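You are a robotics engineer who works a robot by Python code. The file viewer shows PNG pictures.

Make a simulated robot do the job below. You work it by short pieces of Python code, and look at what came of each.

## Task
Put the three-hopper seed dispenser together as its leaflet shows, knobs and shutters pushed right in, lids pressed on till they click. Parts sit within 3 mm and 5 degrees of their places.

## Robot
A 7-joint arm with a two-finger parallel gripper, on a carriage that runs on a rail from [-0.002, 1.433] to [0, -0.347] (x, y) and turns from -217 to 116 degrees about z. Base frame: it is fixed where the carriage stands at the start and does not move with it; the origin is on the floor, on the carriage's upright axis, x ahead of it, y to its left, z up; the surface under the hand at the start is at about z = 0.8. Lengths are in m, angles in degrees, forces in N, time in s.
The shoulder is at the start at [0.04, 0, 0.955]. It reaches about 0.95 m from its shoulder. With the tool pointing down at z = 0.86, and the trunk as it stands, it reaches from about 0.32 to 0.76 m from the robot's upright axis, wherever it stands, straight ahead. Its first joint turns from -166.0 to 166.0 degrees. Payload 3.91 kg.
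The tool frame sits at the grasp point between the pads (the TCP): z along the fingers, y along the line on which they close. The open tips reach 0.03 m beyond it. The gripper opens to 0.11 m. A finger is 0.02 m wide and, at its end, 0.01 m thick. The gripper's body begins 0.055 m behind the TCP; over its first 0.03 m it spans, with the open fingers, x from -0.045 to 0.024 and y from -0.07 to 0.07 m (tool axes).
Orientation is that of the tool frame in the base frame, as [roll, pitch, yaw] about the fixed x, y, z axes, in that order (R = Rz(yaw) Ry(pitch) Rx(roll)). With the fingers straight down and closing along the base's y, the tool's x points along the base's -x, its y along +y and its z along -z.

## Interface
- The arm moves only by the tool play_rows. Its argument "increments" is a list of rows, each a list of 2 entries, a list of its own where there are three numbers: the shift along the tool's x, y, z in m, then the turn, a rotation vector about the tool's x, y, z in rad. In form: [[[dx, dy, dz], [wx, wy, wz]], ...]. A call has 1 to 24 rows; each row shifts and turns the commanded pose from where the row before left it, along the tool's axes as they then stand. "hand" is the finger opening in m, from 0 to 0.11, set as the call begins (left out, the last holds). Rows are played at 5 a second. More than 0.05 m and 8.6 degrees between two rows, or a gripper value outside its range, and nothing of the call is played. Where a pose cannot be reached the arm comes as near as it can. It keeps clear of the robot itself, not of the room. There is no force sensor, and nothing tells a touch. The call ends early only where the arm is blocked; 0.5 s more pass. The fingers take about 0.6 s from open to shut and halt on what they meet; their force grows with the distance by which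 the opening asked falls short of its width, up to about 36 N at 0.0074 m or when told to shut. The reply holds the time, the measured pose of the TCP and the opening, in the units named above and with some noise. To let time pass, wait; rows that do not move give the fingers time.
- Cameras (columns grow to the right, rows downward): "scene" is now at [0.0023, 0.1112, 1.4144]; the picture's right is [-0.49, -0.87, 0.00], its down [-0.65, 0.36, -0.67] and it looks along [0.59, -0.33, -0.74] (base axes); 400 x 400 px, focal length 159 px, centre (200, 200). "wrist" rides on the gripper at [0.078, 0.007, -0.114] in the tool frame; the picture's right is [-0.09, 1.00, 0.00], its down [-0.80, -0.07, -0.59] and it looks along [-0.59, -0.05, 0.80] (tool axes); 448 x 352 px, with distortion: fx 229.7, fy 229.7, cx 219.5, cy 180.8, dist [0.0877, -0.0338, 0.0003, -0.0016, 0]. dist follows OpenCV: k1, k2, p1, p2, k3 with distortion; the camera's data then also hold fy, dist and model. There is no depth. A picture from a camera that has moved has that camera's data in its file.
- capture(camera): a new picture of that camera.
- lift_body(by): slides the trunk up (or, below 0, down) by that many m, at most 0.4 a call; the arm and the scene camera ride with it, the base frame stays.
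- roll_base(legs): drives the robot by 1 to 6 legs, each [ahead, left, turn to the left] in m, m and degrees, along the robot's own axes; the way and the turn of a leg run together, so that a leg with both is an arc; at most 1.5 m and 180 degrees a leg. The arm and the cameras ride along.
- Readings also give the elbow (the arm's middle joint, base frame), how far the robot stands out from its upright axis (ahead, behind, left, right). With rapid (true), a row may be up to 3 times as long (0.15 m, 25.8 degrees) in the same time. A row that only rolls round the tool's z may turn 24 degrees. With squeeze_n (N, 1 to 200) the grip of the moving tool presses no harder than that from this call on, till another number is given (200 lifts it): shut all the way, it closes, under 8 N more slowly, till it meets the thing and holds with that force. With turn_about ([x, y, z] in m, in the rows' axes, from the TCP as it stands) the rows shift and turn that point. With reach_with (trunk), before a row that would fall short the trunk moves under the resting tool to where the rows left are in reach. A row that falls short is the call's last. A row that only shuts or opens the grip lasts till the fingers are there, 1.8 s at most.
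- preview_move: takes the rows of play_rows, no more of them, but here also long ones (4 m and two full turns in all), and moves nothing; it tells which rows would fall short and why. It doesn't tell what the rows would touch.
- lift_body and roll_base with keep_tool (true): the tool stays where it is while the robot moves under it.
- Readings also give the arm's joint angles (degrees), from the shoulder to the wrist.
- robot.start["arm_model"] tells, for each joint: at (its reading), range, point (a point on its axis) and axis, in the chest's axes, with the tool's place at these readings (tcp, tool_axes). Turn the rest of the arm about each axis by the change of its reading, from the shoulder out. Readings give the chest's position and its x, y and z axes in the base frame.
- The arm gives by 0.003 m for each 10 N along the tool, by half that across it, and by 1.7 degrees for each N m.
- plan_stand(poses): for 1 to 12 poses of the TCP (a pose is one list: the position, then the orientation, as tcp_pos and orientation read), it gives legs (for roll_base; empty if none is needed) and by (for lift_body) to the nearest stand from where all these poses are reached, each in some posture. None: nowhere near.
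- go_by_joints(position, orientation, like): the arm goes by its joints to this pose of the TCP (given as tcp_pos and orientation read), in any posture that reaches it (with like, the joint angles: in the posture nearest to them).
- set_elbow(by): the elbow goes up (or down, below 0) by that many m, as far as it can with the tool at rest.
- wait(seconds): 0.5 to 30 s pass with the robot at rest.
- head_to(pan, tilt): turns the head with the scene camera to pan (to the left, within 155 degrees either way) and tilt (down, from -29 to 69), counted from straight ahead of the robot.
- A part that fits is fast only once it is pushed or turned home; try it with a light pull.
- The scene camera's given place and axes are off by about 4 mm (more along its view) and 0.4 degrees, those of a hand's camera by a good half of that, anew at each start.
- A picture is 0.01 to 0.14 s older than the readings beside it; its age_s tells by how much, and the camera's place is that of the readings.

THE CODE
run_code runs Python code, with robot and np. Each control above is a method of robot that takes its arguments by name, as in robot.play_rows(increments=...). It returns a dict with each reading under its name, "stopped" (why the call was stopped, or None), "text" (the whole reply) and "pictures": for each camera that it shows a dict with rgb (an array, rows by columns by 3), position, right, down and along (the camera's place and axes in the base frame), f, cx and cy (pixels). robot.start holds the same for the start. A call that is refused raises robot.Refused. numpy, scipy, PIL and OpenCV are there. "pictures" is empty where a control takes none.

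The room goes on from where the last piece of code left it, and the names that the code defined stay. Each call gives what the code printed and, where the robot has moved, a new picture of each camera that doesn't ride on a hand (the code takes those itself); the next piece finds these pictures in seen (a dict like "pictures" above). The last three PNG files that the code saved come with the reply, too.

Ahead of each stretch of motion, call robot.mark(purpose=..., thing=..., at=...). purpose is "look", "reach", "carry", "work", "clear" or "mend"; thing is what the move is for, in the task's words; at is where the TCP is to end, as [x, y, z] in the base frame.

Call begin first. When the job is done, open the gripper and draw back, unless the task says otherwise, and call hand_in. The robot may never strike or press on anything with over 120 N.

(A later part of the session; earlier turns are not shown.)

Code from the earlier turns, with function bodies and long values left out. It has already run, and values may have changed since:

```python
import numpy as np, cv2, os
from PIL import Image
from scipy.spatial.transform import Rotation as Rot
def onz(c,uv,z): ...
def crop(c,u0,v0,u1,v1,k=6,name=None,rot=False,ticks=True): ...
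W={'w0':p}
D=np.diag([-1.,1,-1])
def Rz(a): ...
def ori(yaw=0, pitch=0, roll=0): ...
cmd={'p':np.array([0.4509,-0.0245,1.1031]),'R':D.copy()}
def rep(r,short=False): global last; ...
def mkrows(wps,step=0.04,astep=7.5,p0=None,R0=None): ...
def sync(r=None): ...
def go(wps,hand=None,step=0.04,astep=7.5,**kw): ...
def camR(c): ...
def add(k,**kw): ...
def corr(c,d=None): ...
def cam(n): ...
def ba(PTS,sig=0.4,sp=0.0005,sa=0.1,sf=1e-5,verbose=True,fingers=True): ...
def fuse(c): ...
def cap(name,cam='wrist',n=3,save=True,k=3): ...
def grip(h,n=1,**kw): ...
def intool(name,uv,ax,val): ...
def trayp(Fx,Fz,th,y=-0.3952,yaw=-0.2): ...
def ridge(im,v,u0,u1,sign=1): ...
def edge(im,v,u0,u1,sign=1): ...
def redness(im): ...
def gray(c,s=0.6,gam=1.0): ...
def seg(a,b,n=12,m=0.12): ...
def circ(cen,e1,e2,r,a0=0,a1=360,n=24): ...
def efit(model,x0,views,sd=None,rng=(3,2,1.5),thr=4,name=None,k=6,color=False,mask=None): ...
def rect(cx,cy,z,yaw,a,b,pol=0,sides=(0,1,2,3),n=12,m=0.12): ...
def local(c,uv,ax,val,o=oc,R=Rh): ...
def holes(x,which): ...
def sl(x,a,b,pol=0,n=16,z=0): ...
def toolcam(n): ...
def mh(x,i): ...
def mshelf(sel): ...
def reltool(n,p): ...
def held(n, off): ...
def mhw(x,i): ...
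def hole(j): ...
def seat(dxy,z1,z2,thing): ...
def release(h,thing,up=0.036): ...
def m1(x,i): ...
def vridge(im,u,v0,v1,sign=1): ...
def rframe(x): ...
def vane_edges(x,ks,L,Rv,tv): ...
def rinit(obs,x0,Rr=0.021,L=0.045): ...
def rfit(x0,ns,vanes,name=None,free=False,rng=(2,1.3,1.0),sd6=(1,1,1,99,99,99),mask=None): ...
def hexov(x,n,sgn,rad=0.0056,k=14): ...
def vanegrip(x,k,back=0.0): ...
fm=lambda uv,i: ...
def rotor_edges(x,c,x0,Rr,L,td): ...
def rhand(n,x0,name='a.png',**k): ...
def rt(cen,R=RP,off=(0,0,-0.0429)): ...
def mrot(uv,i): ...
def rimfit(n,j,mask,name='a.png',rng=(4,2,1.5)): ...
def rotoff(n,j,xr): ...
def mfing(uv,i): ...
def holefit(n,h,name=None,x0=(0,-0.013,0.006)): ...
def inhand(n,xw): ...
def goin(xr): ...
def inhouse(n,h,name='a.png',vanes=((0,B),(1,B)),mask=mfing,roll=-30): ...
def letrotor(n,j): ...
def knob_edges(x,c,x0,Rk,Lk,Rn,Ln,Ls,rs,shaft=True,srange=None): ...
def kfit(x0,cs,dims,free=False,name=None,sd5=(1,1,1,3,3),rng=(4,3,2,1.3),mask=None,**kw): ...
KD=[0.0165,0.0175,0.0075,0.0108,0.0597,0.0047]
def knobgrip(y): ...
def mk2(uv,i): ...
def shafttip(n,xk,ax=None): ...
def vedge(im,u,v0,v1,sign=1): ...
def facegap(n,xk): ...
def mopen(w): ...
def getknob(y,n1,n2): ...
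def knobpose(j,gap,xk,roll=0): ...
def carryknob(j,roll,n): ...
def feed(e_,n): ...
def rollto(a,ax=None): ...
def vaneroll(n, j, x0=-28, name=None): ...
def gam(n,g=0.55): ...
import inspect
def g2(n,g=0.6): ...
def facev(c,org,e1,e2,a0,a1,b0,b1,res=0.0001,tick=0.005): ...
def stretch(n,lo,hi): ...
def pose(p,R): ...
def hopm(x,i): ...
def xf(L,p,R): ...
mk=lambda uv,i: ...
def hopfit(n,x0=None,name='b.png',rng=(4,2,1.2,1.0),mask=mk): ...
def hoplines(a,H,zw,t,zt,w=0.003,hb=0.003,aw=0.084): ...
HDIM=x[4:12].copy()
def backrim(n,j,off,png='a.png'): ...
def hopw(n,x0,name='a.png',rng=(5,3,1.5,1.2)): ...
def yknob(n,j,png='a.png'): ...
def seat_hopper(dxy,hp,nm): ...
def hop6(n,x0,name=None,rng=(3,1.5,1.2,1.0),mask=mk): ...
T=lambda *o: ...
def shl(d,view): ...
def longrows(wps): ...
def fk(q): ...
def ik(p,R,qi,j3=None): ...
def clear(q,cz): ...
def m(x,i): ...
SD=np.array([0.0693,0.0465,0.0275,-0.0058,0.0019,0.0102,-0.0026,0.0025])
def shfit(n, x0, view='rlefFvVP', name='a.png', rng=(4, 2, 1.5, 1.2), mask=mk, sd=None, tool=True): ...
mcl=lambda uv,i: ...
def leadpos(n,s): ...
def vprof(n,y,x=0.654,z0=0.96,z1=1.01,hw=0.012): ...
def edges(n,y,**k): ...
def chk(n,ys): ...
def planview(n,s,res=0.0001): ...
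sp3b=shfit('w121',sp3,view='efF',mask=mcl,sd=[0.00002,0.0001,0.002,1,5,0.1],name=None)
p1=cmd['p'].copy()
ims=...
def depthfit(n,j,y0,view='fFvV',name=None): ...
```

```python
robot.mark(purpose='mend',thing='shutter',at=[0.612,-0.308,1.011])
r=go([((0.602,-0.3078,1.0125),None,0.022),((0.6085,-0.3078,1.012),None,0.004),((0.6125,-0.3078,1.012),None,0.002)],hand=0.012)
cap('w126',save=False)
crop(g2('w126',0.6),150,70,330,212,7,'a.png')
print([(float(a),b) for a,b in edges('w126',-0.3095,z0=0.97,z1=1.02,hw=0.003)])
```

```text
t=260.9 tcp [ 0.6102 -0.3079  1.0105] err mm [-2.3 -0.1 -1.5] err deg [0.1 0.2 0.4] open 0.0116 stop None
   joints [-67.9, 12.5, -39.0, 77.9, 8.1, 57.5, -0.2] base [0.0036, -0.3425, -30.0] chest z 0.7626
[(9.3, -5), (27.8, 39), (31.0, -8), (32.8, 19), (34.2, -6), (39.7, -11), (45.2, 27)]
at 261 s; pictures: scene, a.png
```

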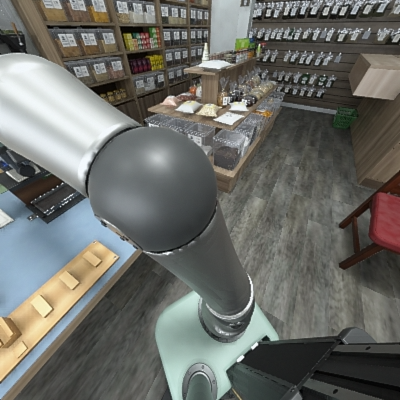

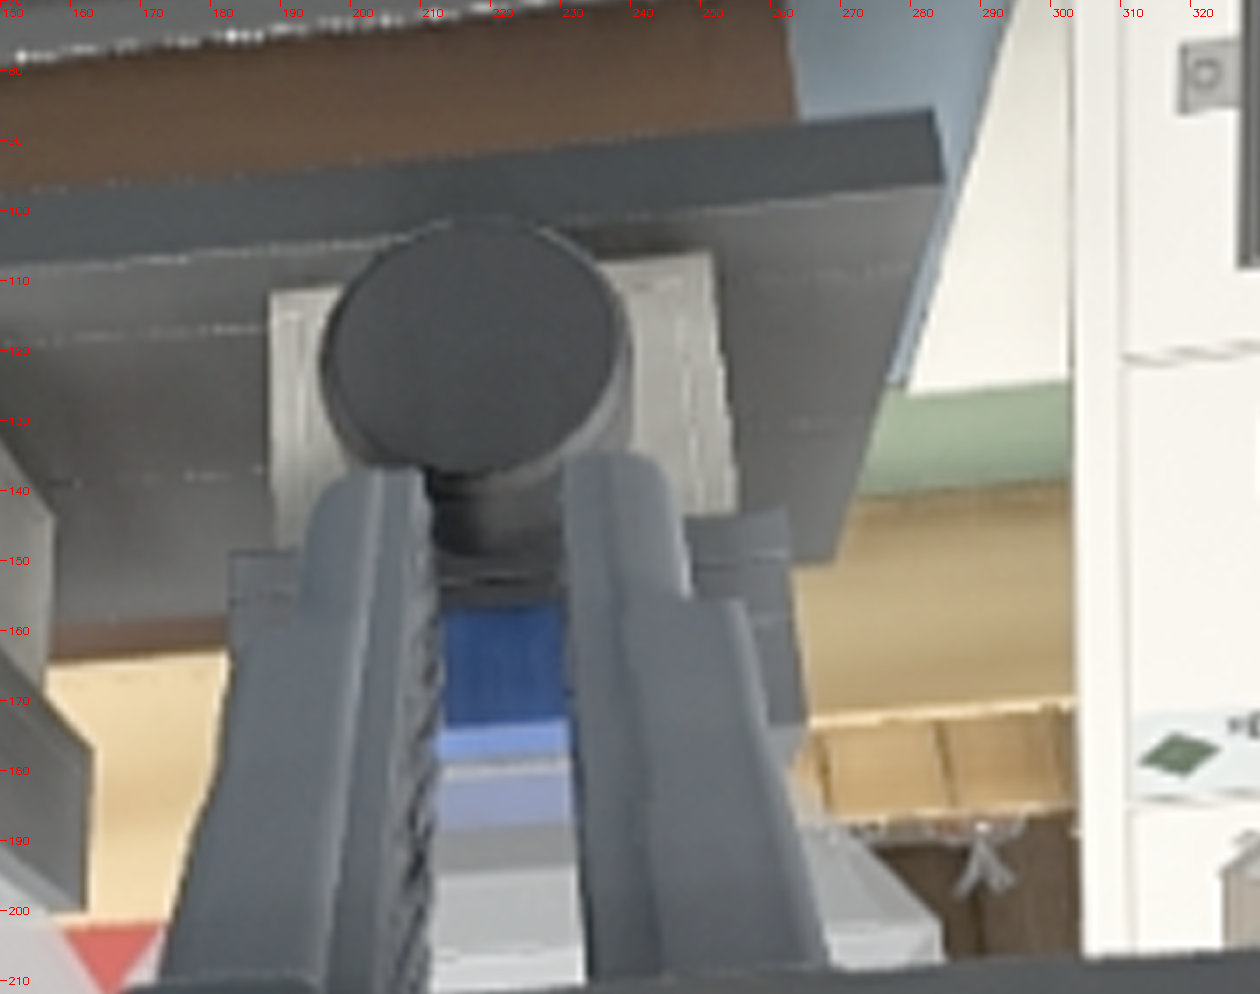

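```python
robot.mark(purpose='clear',thing='shutter',at=[0.572,-0.305,1.04])
r=go([((0.606,-0.3078,1.012),None,0.0022),((0.572,-0.305,1.040),None,0.025)])
cap('w127',save=False)
r_=grip if False else None
crop(g2('w127',0.6),70,90,300,212,6,'b.png')
print([(float(a),b) for a,b in edges('w127',-0.3085,z0=0.97,z1=1.02,hw=0.003)])
print([(float(a),b) for a,b in edges('w125',-0.3085,z0=0.97,z1=1.02,hw=0.003)])
chk('w127',(-0.41,)); chk('w125',(-0.41,))
ims=[facev(stretch(n,10,200),[0.654,-0.41,0.969],[0,-1,0],[0,0,1],-0.15,0.15,-0.05,0.06,res=0.0002,tick=0.01) for n in('w125','w127')]
Image.fromarray(np.concatenate(ims,0)).save('a.png')
```

```text
t=262.3 tcp [ 0.5721 -0.3057  1.0379] err mm [ 0.1 -0.7 -2.1] err deg [0.1 0.2 0.4] open 0.0116 stop None
   joints [-72.1, 5.8, -38.5, 80.4, 1.1, 60.3, 4.5] base [0.0036, -0.3425, -30.0] chest z 0.7626
[(8.5, 23), (22.9, 26), (26.7, -25), (29.8, 22), (41.4, -8), (47.5, 23), (50.2, 12)]
[(7.1, 22), (21.7, 22), (26.1, -33), (30.5, 19), (41.6, -8), (48.1, 20)]
w127 -0.41 [(22.6, 14), (26.6, -22), (29.7, 20), (32.2, -7), (45.0, 5), (50.1, 16)]
w125 -0.41 [(22.7, 17), (26.8, -25), (30.2, 20), (32.5, -9), (49.6, 15)]
at 262 s; pictures: scene, b.png, a.png
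```

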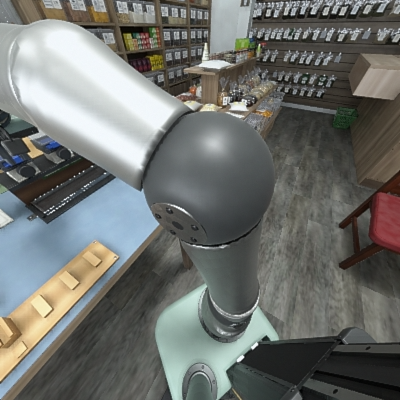

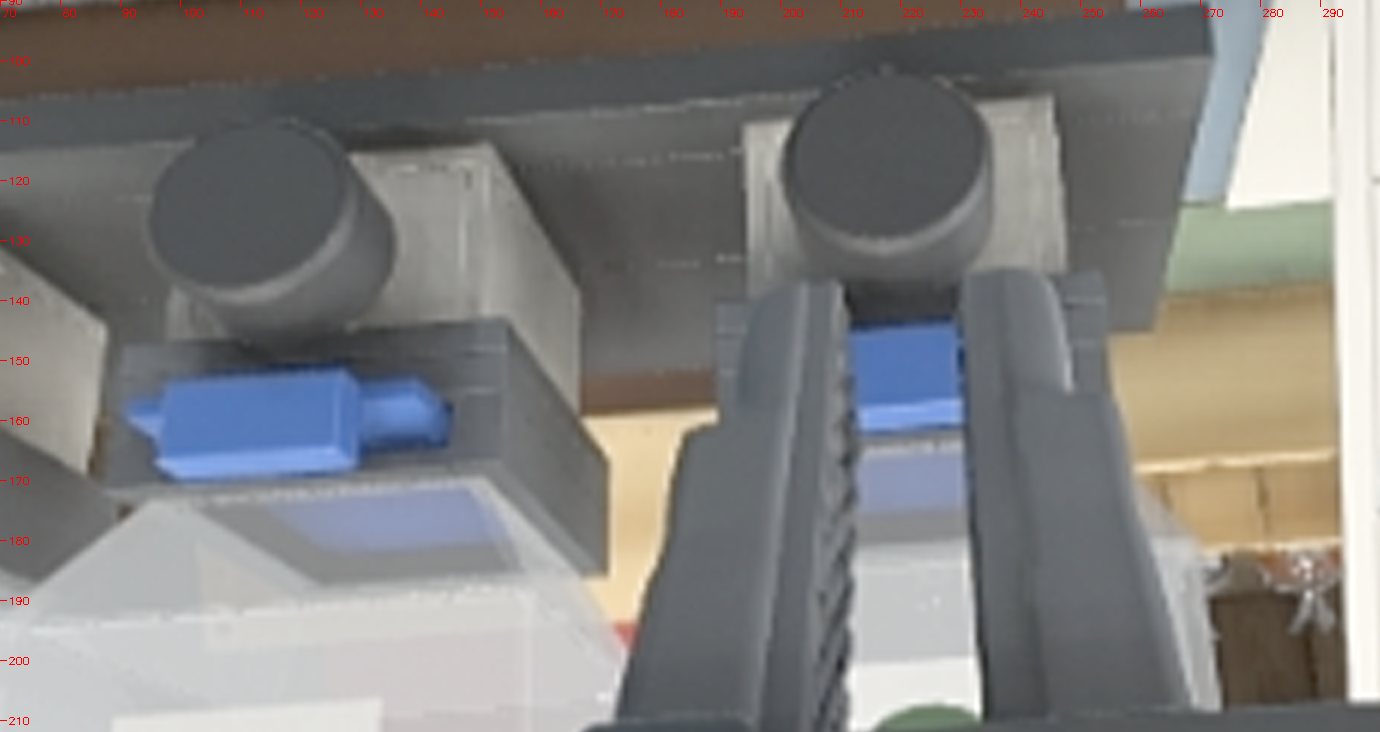

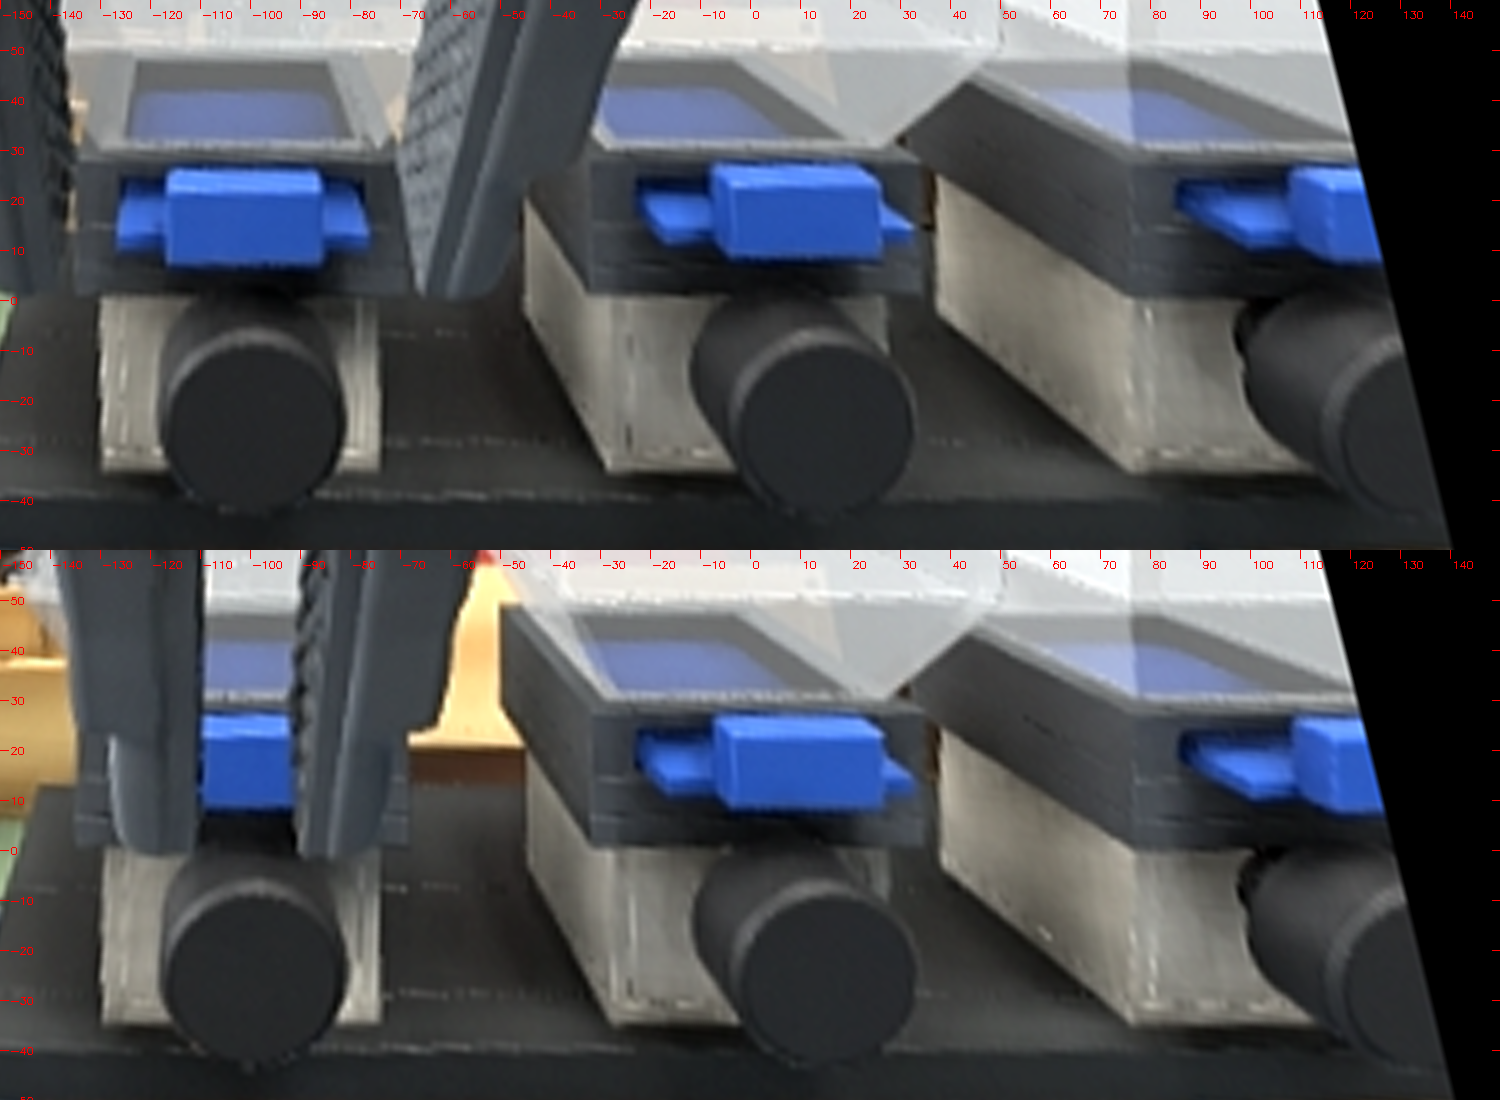

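```python
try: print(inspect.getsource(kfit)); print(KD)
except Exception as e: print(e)
ims=[crop(stretch(n,10,120),185,92,255,148,10) for n in('w125','w127')]
Image.fromarray(np.concatenate(ims,1)).save('a.png')
```

```text
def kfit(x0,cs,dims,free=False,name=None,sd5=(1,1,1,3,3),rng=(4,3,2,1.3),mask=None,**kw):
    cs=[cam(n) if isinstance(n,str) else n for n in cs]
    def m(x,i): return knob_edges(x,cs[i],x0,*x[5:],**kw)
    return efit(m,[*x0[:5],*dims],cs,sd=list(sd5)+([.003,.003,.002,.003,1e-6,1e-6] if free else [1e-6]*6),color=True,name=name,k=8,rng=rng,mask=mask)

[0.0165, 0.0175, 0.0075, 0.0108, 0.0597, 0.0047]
at 262 s; pictures: a.png
```

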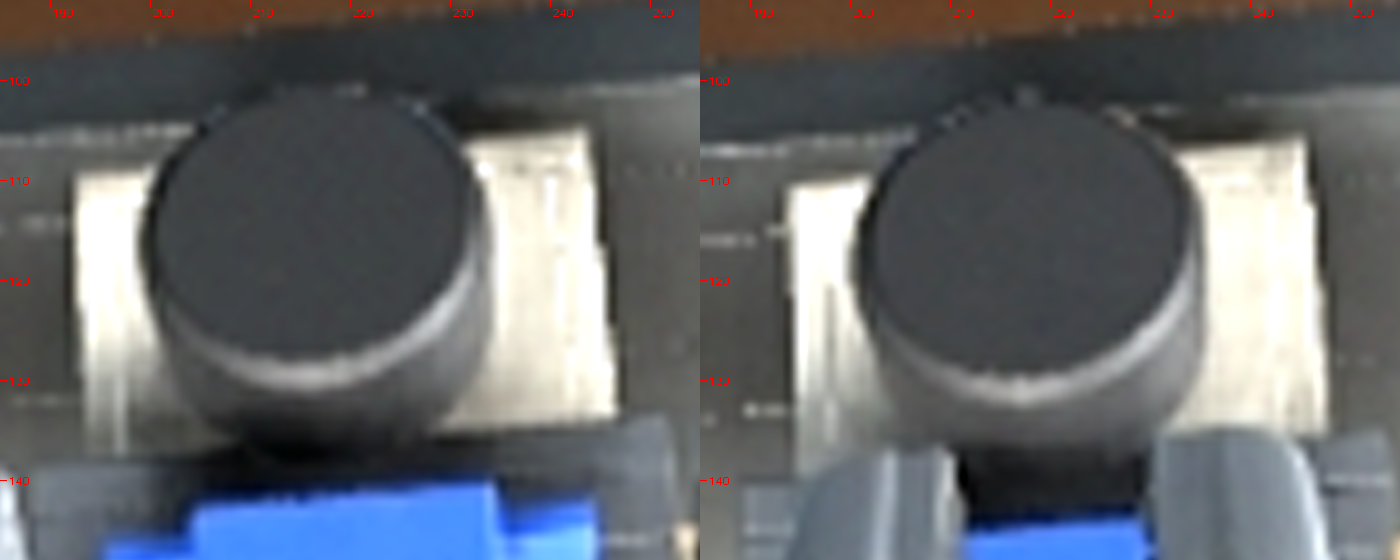

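```python
print('leaflet corner',onz(cam('w125'),[(290,52)],0.801))
LID=[np.array([0.512,-0.033]),np.array([0.519,0.079]),np.array([0.512,0.204])]; LY=[6.5,-2.5,45]
robot.mark(purpose='reach',thing='lid',at=[0.512,-0.033,0.84])
r=robot.roll_base(legs=[[0,0,30]]); print(r['robot x, y, heading'],r['stopped']); last=r; sync(); rep(r)
wps=[((LID[0][0]-0.003,LID[0][1],0.92),ori(LY[0]+2,3)),((*LID[0],0.882),ori(LY[0]),0.04)]
rows,_=mkrows(wps+[((*LID[0],0.84),None)],0.04,8.4); t=robot.preview_move(increments=rows)['text']; print(len(rows),t)
if 'every row' in t and r['stopped'] is None:
    r=go(wps,hand=0.045,astep=8.4); cap('w128')
```

```text
leaflet corner [[ 0.72311766 -0.19829574  0.801     ]]
[-0.0011, -0.3408, 0.6] None
t=264.3 tcp [ 0.475  -0.0209  1.0389] err mm [0. 0. 0.] err deg [0. 0. 0.] open 0.0116 stop None
   joints [-72.0, 5.9, -38.5, 80.3, 1.2, 60.4, 4.5] base [-0.0011, -0.3408, 0.6] chest z 0.7626
8 every row is in reach
t=265.9 tcp [ 0.5115 -0.0318  0.8804] err mm [-0.5  1.2 -1.6] err deg [ 0.2 -0.2  0.3] open 0.0446 stop None
   joints [-56.9, 30.4, -39.8, 69.9, 19.1, 85.8, 13.9] base [-0.001, -0.3408, 0.6] chest z 0.7627
at 266 s; pictures: scene, w128.png
```

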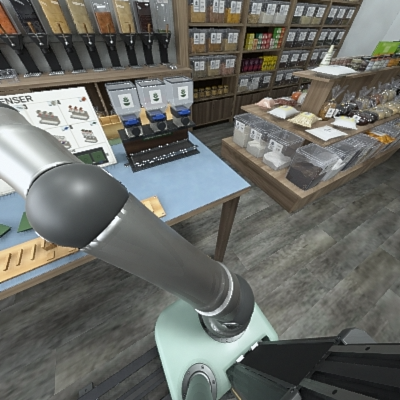

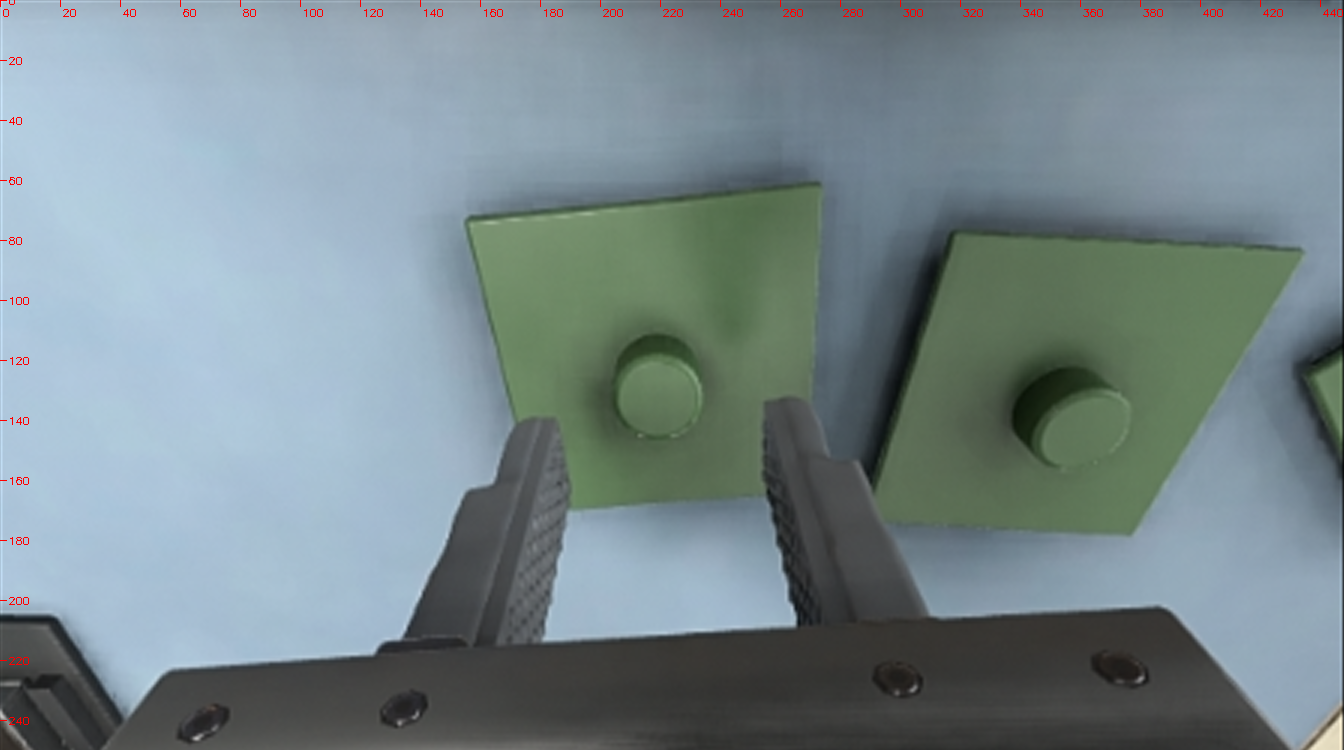

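```python
ims=[crop(g2('w128',0.7),145,50,290,180,6),crop(g2('w110',0.7),295,150,448,200,6)]
h=max(o.shape[0] for o in ims); Image.fromarray(np.concatenate([np.pad(o,((0,h-o.shape[0]),(0,4),(0,0))) for o in ims],1)).save('b.png')
def lidl(a,th,rk,hk,view):
    h=a/2; S_=lambda p,q,k=16,mm=0.06:(*seg(p,q,k,mm),0); L=[]
    if 'F' in view: L+=[S_((-h,-h,-th),(-h,h,-th))]
    if 'f' in view: L+=[S_((-h,-h,0),(-h,h,0))]
    if 'b' in view: L+=[S_((h,-h,0),(h,h,0))]
    if 'l' in view: L+=[S_((-h,h,0),(h,h,0))]
    if 'r' in view: L+=[S_((-h,-h,0),(h,-h,0))]
    if 'R' in view: L+=[S_((-h,-h,-th),(h,-h,-th))]
    if 'k' in view: L+=[(*circ((0,0,0),(1,0,0),(0,1,0),rk,125,235,10),0)]
    if 't' in view: L+=[(*circ((0,0,hk),(1,0,0),(0,1,0),rk-0.0005,-70,70,12),0)]
    return L
VL=[('w128',{0:'Fblrkt',1:'FblRk'}),('w3',{0:'blrf'}),('w110',{0:'bkt',1:'bkt'}),('w101',{0:'Fblkt'})]
def m(x,i):
    L=[]; off=x[11+3*i:14+3*i]
    for j,v in VL[i][1].items(): L+=xf(lidl(*x[7:11],v),np.array([x[3*j],x[3*j+1],x[6]])+off,Rz(x[3*j+2]))
    return L
def mk2(uv,i):
    ok=uv[:,1]<205
    if VL[i][0]=='w128': ok&=mopen(0.045)(uv,i)
    return ok
x=efit(m,[*LID[0],LY[0],*LID[1],LY[1],0.812,0.085,0.003,0.0105,0.014]+[0]*12,[cam(n) for n,_ in VL],sd=[1,1,5,1,1,5,0.003,0.003,0.002,0.003,0.003]+[0.0007]*12,rng=(5,3,1.5,1.2),color=True,name='a.png',k=5,mask=mk2)
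print(W['w128']['tf'])
```

```text
fit [0.5115, -0.0343, 6.8953, 0.5184, 0.0774, -2.3842, 0.8145, 0.0841, 0.0014, 0.0118, 0.011, -0.0002, 0.0005, 0.0005, -0.0, 0.0, -0.0043, 0.0004, -0.0008, -0.0, -0.0001, 0.0, -0.0001] n 313 med px 0.18
[ 0.51186243 -0.03218057  0.88060973]
at 266 s; pictures: b.png, a.png
```

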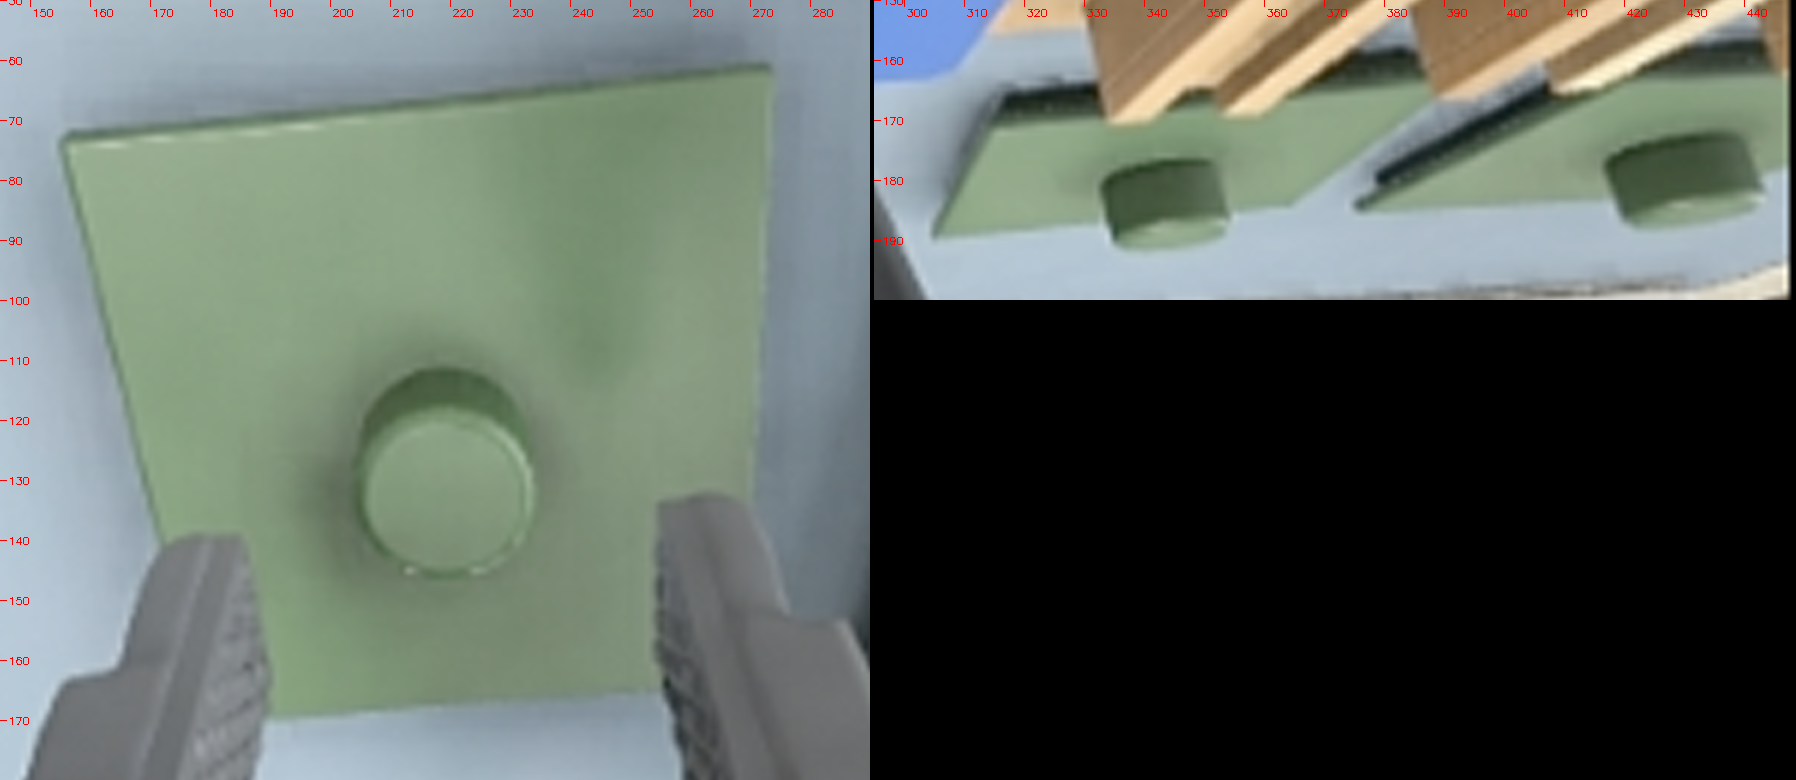

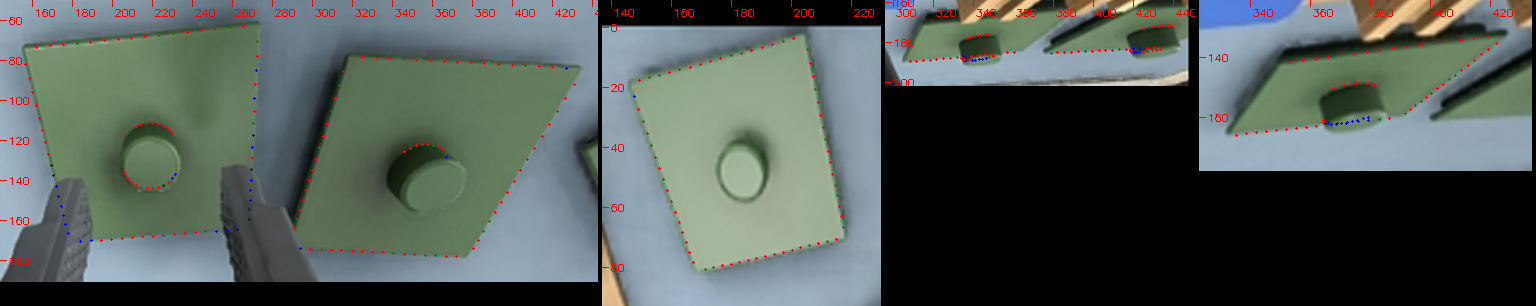

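```python
x0=x.copy(); x0[6]=0.814; x0[7]=0.085; x0[8]=0.003; x0[10]=0.0145; x0[11:]=0
VL=[('w128',{0:'Fblrkt',1:'FblRk'}),('w3',{0:'blrf'}),('w110',{0:'bkt',1:'bkt'}),('w101',{0:'fblkt'})]
x=efit(m,x0,[cam(n) for n,_ in VL],sd=[1,1,5,1,1,5,0.003,0.002,0.001,0.002,0.003]+[0.0007]*12,rng=(1.8,1.3,1.0),color=True,name='a.png',k=5,mask=mk2)
c=stretch('w101',0,170); R_=Rz(x[2])
ims=[facev(c,np.array([x[0],x[1],0.8])+R_@[-d,0,0],R_@[0,-1,0],[0,0,1],-0.055,0.055,-0.005,0.03,res=0.0001) for d in(0.0425,0.039)]
Image.fromarray(np.concatenate(ims,0)).save('b.png')
```

```text
fit [0.5103, -0.035, 6.8295, 0.5173, 0.0759, -2.27, 0.8143, 0.0857, -0.0038, 0.0109, 0.0158, 0.0008, 0.0015, -0.0003, -0.0, -0.0007, -0.012, -0.0, 0.0001, 0.0004, -0.0004, -0.0001, 0.0] n 328 med px 0.17
at 266 s; pictures: a.png, b.png
```

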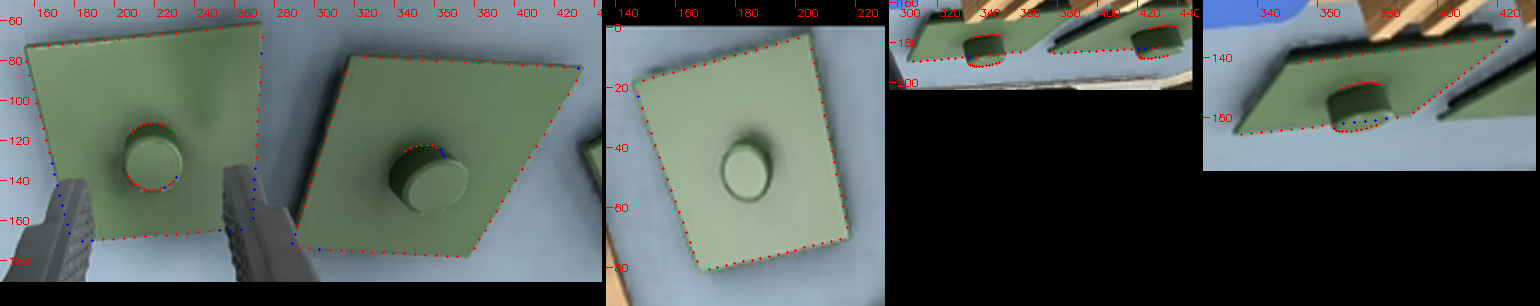

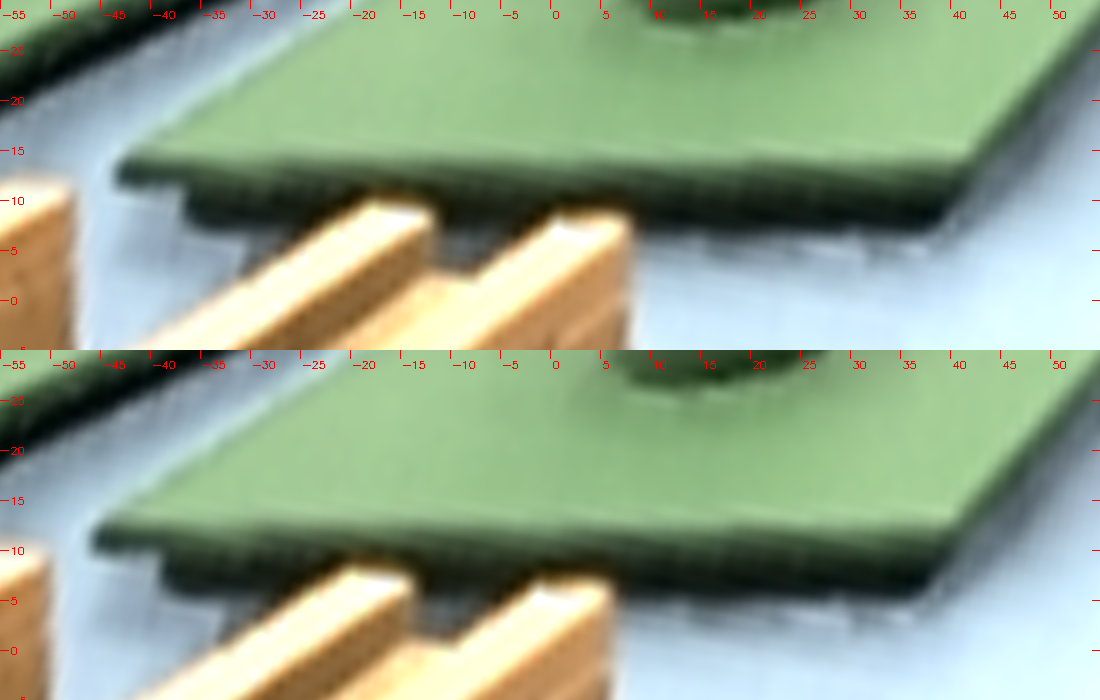

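```python
c=W['w128']; d=np.array([0.5112,-0.0336,0.841])-c['tf']
r=go([(cmd['p']+d*[1,1,0.7],None,0.03),(cmd['p']+d,None,0.012)])
cap('w129',save=False)
r=grip(0.0); cap('w130')
crop(g2('w130',0.7),125,70,310,212,7,'a.png')
```

```text
t=267.1 tcp [ 0.511  -0.0333  0.8415] err mm [-0.3  1.1 -0.9] err deg [ 0.1 -0.1  0.3] open 0.0446 stop None
   joints [-57.5, 30.8, -38.9, 75.7, 19.1, 79.9, 13.3] base [-0.0011, -0.3408, 0.6] chest z 0.7627
t=267.7 tcp [ 0.5116 -0.0336  0.8407] err mm [ 0.3  0.8 -1.7] err deg [-0.1 -0.2  0.1] open 0.0223 stop None
at 268 s; pictures: scene, w130.png, a.png
```

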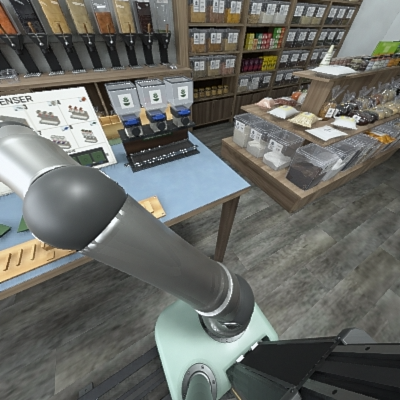

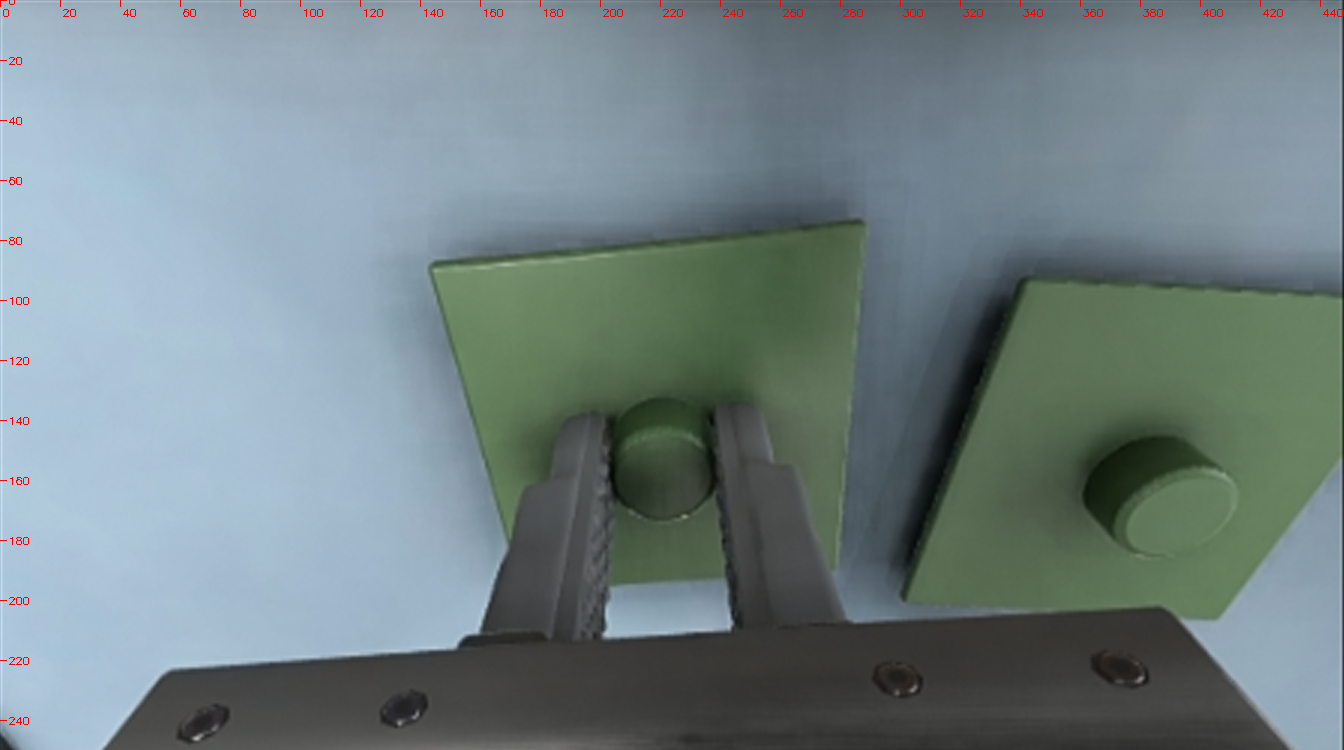

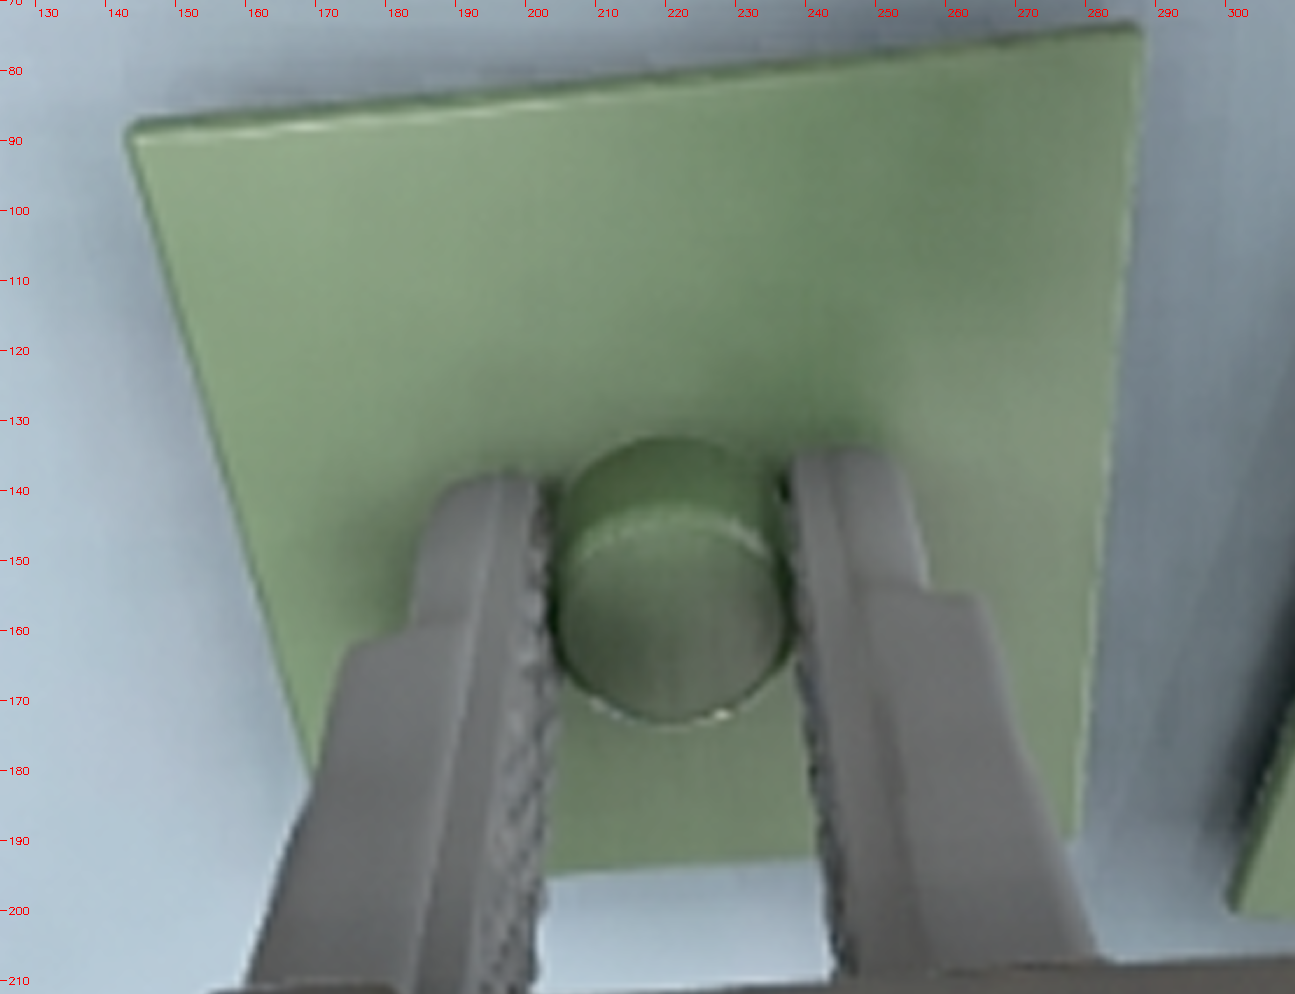

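```python
def green(c):
    c=dict(c); a=c['rgb'].astype(float); g=np.clip((a[...,1]-a[...,2])/(a[...,1]+a[...,2]+20)*600+110,0,255); c['rgb']=np.repeat(g[...,None],3,2).astype(np.uint8); return c
LA=0.085
def lidout(a,th=0.003):
    h=a/2; S_=lambda p,q,k=20,mm=0.06:(*seg(p,q,k,mm),0)
    return [S_((-h,-h,-th+0.0005),(-h,h,-th+0.0005),24),S_((h,-0.012,-0.0003),(h,0.011,-0.0003),12),S_((-h,h,-0.0005),(h*0.8,h,-0.0005)),S_((-h,-h,-0.0005),(h*0.6,-h,-0.0005))]
def lidfit(n,x0=None,name='a.png',rng=(4,2,1.5,1.2),sd=(1,1,0.003,0.5,0.5,5),col=False):
    def m(x,i): return xf(lidout(LA),np.array(x[:3]),Rot.from_rotvec(np.radians(x[3:6])).as_matrix())
    return efit(m,[0,0,-0.0275,0,0,0] if x0 is None else x0,[toolcam(n) if col else green(toolcam(n))],sd=sd,rng=rng,color=True,name=name,k=6,mask=mk)
lp=lidfit('w130'); lidfit('w130',name=None,col=True); lidfit('w129',name=None)
def lidw(n,x0,op=0.045,name='a.png',rng=(5,3,1.5,1.2),sdz=0.003):
    def m(x,i):
        h=LA/2; S_=lambda p,q,k=20,mm=0.06:(*seg(p,q,k,mm),0)
        return xf([S_((-h,-h,-0.0025),(-h,h,-0.0025)),S_((h,-h,-0.0003),(h,h,-0.0003)),S_((-h,h,-0.0005),(h,h,-0.0005)),S_((-h,-h,-0.0005),(h,-h,-0.0005))],np.array(x[:3]),Rz(x[3]))
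    return efit(m,x0,[green(cam(n))],sd=[1,1,sdz,9],rng=rng,color=True,name=name,k=6,mask=mopen(op))
lidw('w128',[0.5112,-0.0336,0.8135,6.8],name=None); print(held('w130',lp[:3]))
```

```text
fit [-0.0013, 0.0, -0.0272, 0.1072, 0.4269, 0.1698] n 76 med px 0.06
fit [-0.0004, 0.0001, -0.027, -0.1281, 1.4747, 0.2178] n 74 med px 0.14
fit [0.0002, -0.0005, -0.0271, 0.0392, 0.3422, 0.1397] n 65 med px 0.06
fit [0.5109, -0.0335, 0.8148, 6.7554] n 58 med px 0.11
[ 0.51108965 -0.03391906  0.81390954]
at 268 s; pictures: a.png
```

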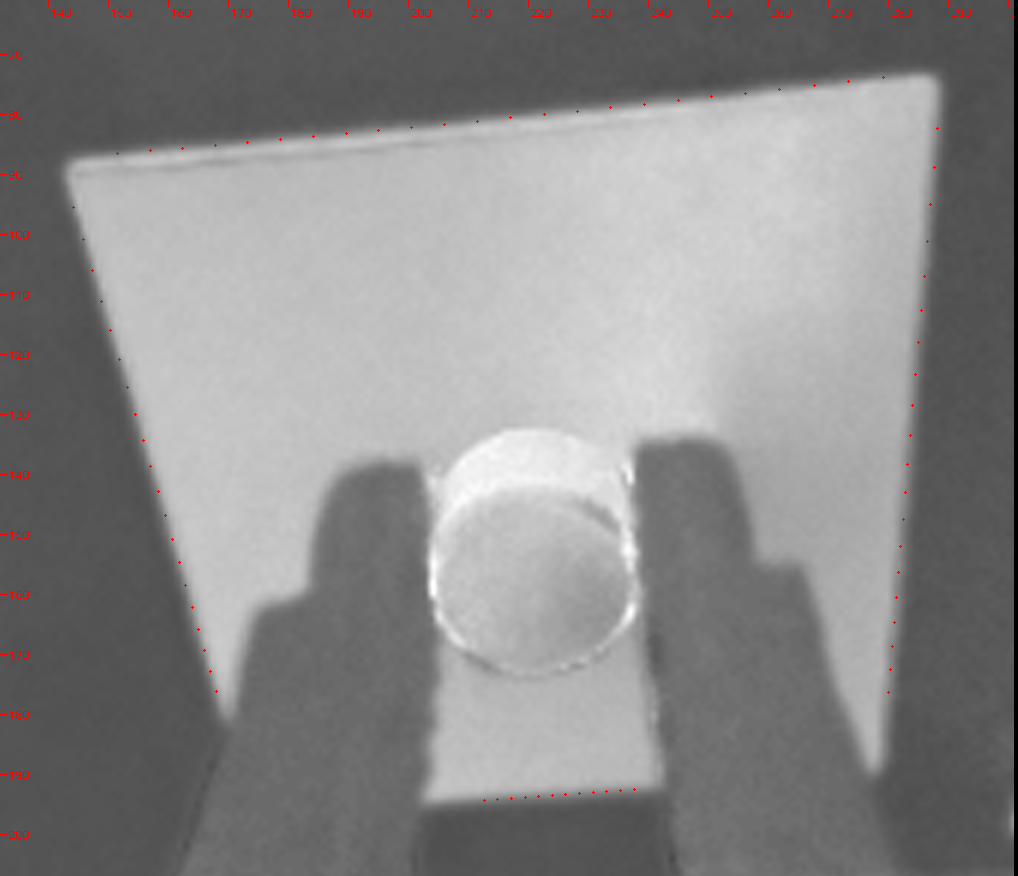

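```python
robot.mark(purpose='carry',thing='lid',at=[0.687,-0.516,1.125])
z0=last['chest position'][2]
r=robot.lift_body(by=0.372); cmd['p']=cmd['p']+[0,0,r['chest position'][2]-z0]; rep(r)
wps=[((0.575,-0.36,1.175),ori(1.5),0.045),((0.635,-0.49,1.155),ori(-0.5),0.04),((0.688,-0.517,1.146),None,0.025)]
rows,_=mkrows(wps,0.04,8.4); t=robot.preview_move(increments=rows)['text']; print(len(rows),t)
if 'every row' in t and r['stopped'] is None:
    r=go(wps); cap('w131')
    lp1=lidfit('w131',lp,name='a.png'); print(held('w131',lp1[:3]))
```

```text
t=272.8 tcp [ 0.513  -0.0336  1.2124] err mm [ 1.7  0.8 -0.4] err deg [-0.1 -0.2  0.1] open 0.0223 stop None
   joints [-57.6, 31.1, -39.4, 75.4, 19.4, 80.1, 13.1] base [-0.0011, -0.3408, 0.6] chest z 1.1331
15 every row is in reach
t=276.2 tcp [ 0.6891 -0.5156  1.147 ] err mm [1.1 1.4 1. ] err deg [-0.  -0.2  0.1] open 0.0223 stop None
   joints [0.6, 52.4, -37.9, 48.8, 29.2, 86.1, -27.1] base [-0.0011, -0.3408, 0.6] chest z 1.134
fit [-0.0012, -0.0002, -0.0272, 0.2086, 0.2701, 0.1388] n 75 med px 0.13
[ 0.68773101 -0.51606784  1.11985037]
at 276 s; pictures: scene, w131.png, a.png
```

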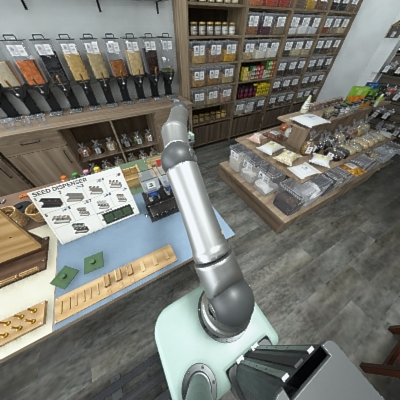

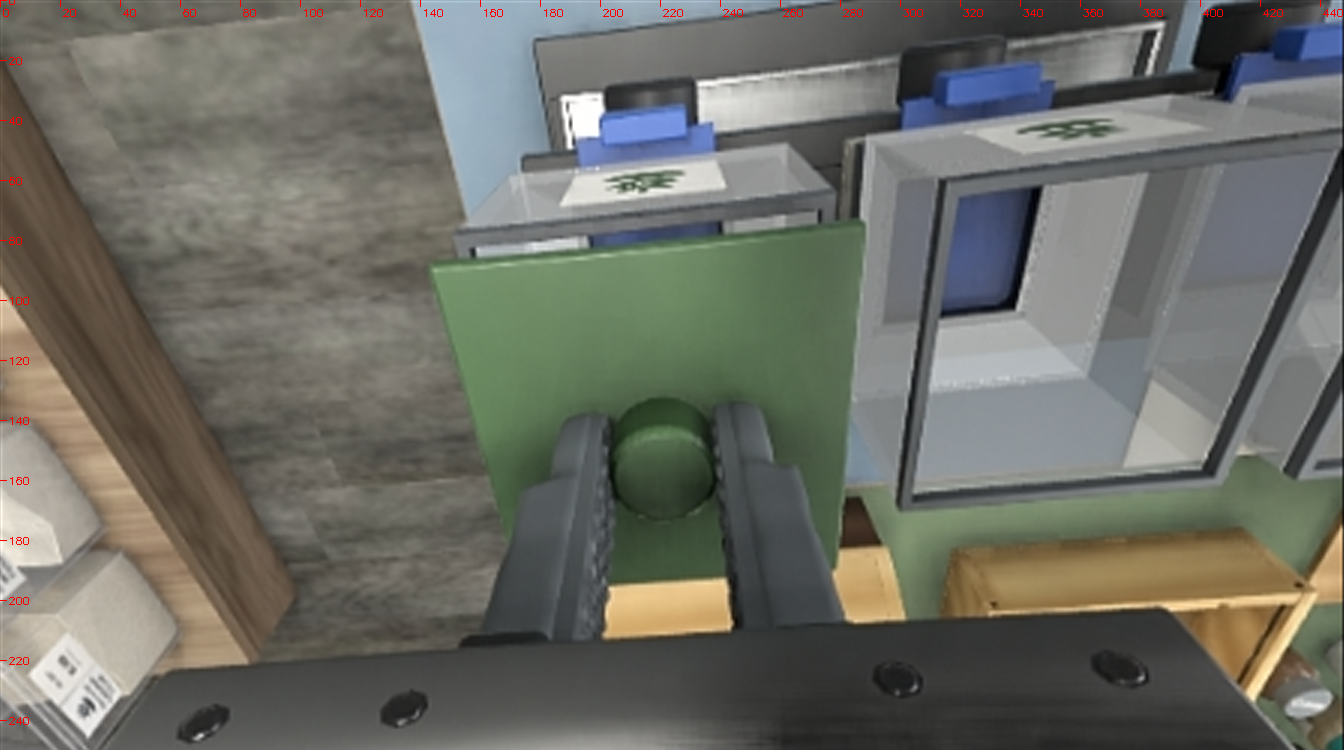

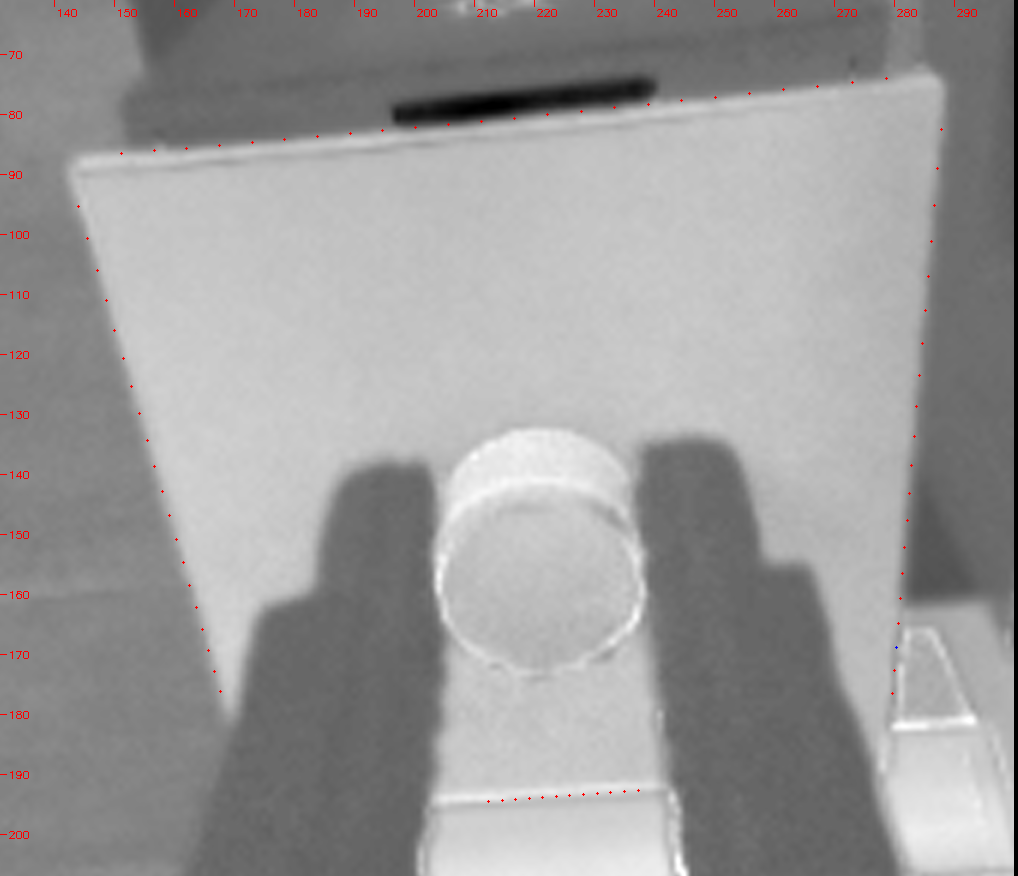

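```python
def hopfront(n,y0,name='a.png',z0=0.9695,rng=(3,1.5,1.2,1.0)):
    a,H,zw,t,zt,w,hb,aw=HDIM; h=a/2; g=h-w; k=aw/2
    S_=lambda p,q,kk=20,mm=0.06:(*seg(p,q,kk,mm),0)
    L=[S_((-h,h,H-hb),(-h,-h,H-hb)),S_((-g,g,H),(-g,-g,H)),S_((-k,k,zw),(-k,-k,zw))]+[S_((-k,s*k,zw),(-k,s*k,H),8,0.15) for s in(1,-1)]+[S_((-h,s*h,H),(-h+0.006,s*h,H),6,0.15) for s in(1,-1)]
    def m(x,i): return xf(L,np.array(x[:3]),Rz(x[3]))
    return efit(m,[0.6875,y0,z0,0],[cam(n)],sd=[1,1,0.001,9],rng=rng,color=True,name=name,k=9)
def lidw_(n,lp):
    c=W[n]; Rw=c['Rf']@D@Rot.from_rotvec(np.radians(lp[3:6])).as_matrix()
    return held(n,lp[:3]),np.degrees(Rot.from_matrix(Rw).as_rotvec())
hf=hopfront('w131',-0.516); print(lidw_('w131',lp1))
print('check on w99'); hopfront('w99',-0.516,name=None);
```

```text
fit [0.6878, -0.5165, 0.9691, 0.1176] n 80 med px 0.18
(array([ 0.68773101, -0.51606784,  1.11985037]), array([ 0.2254931 ,  0.09059993, -0.25295186]))
check on w99
fit [0.687, -0.5158, 0.97, -0.3636] n 85 med px 0.17
at 276 s; pictures: a.png
```

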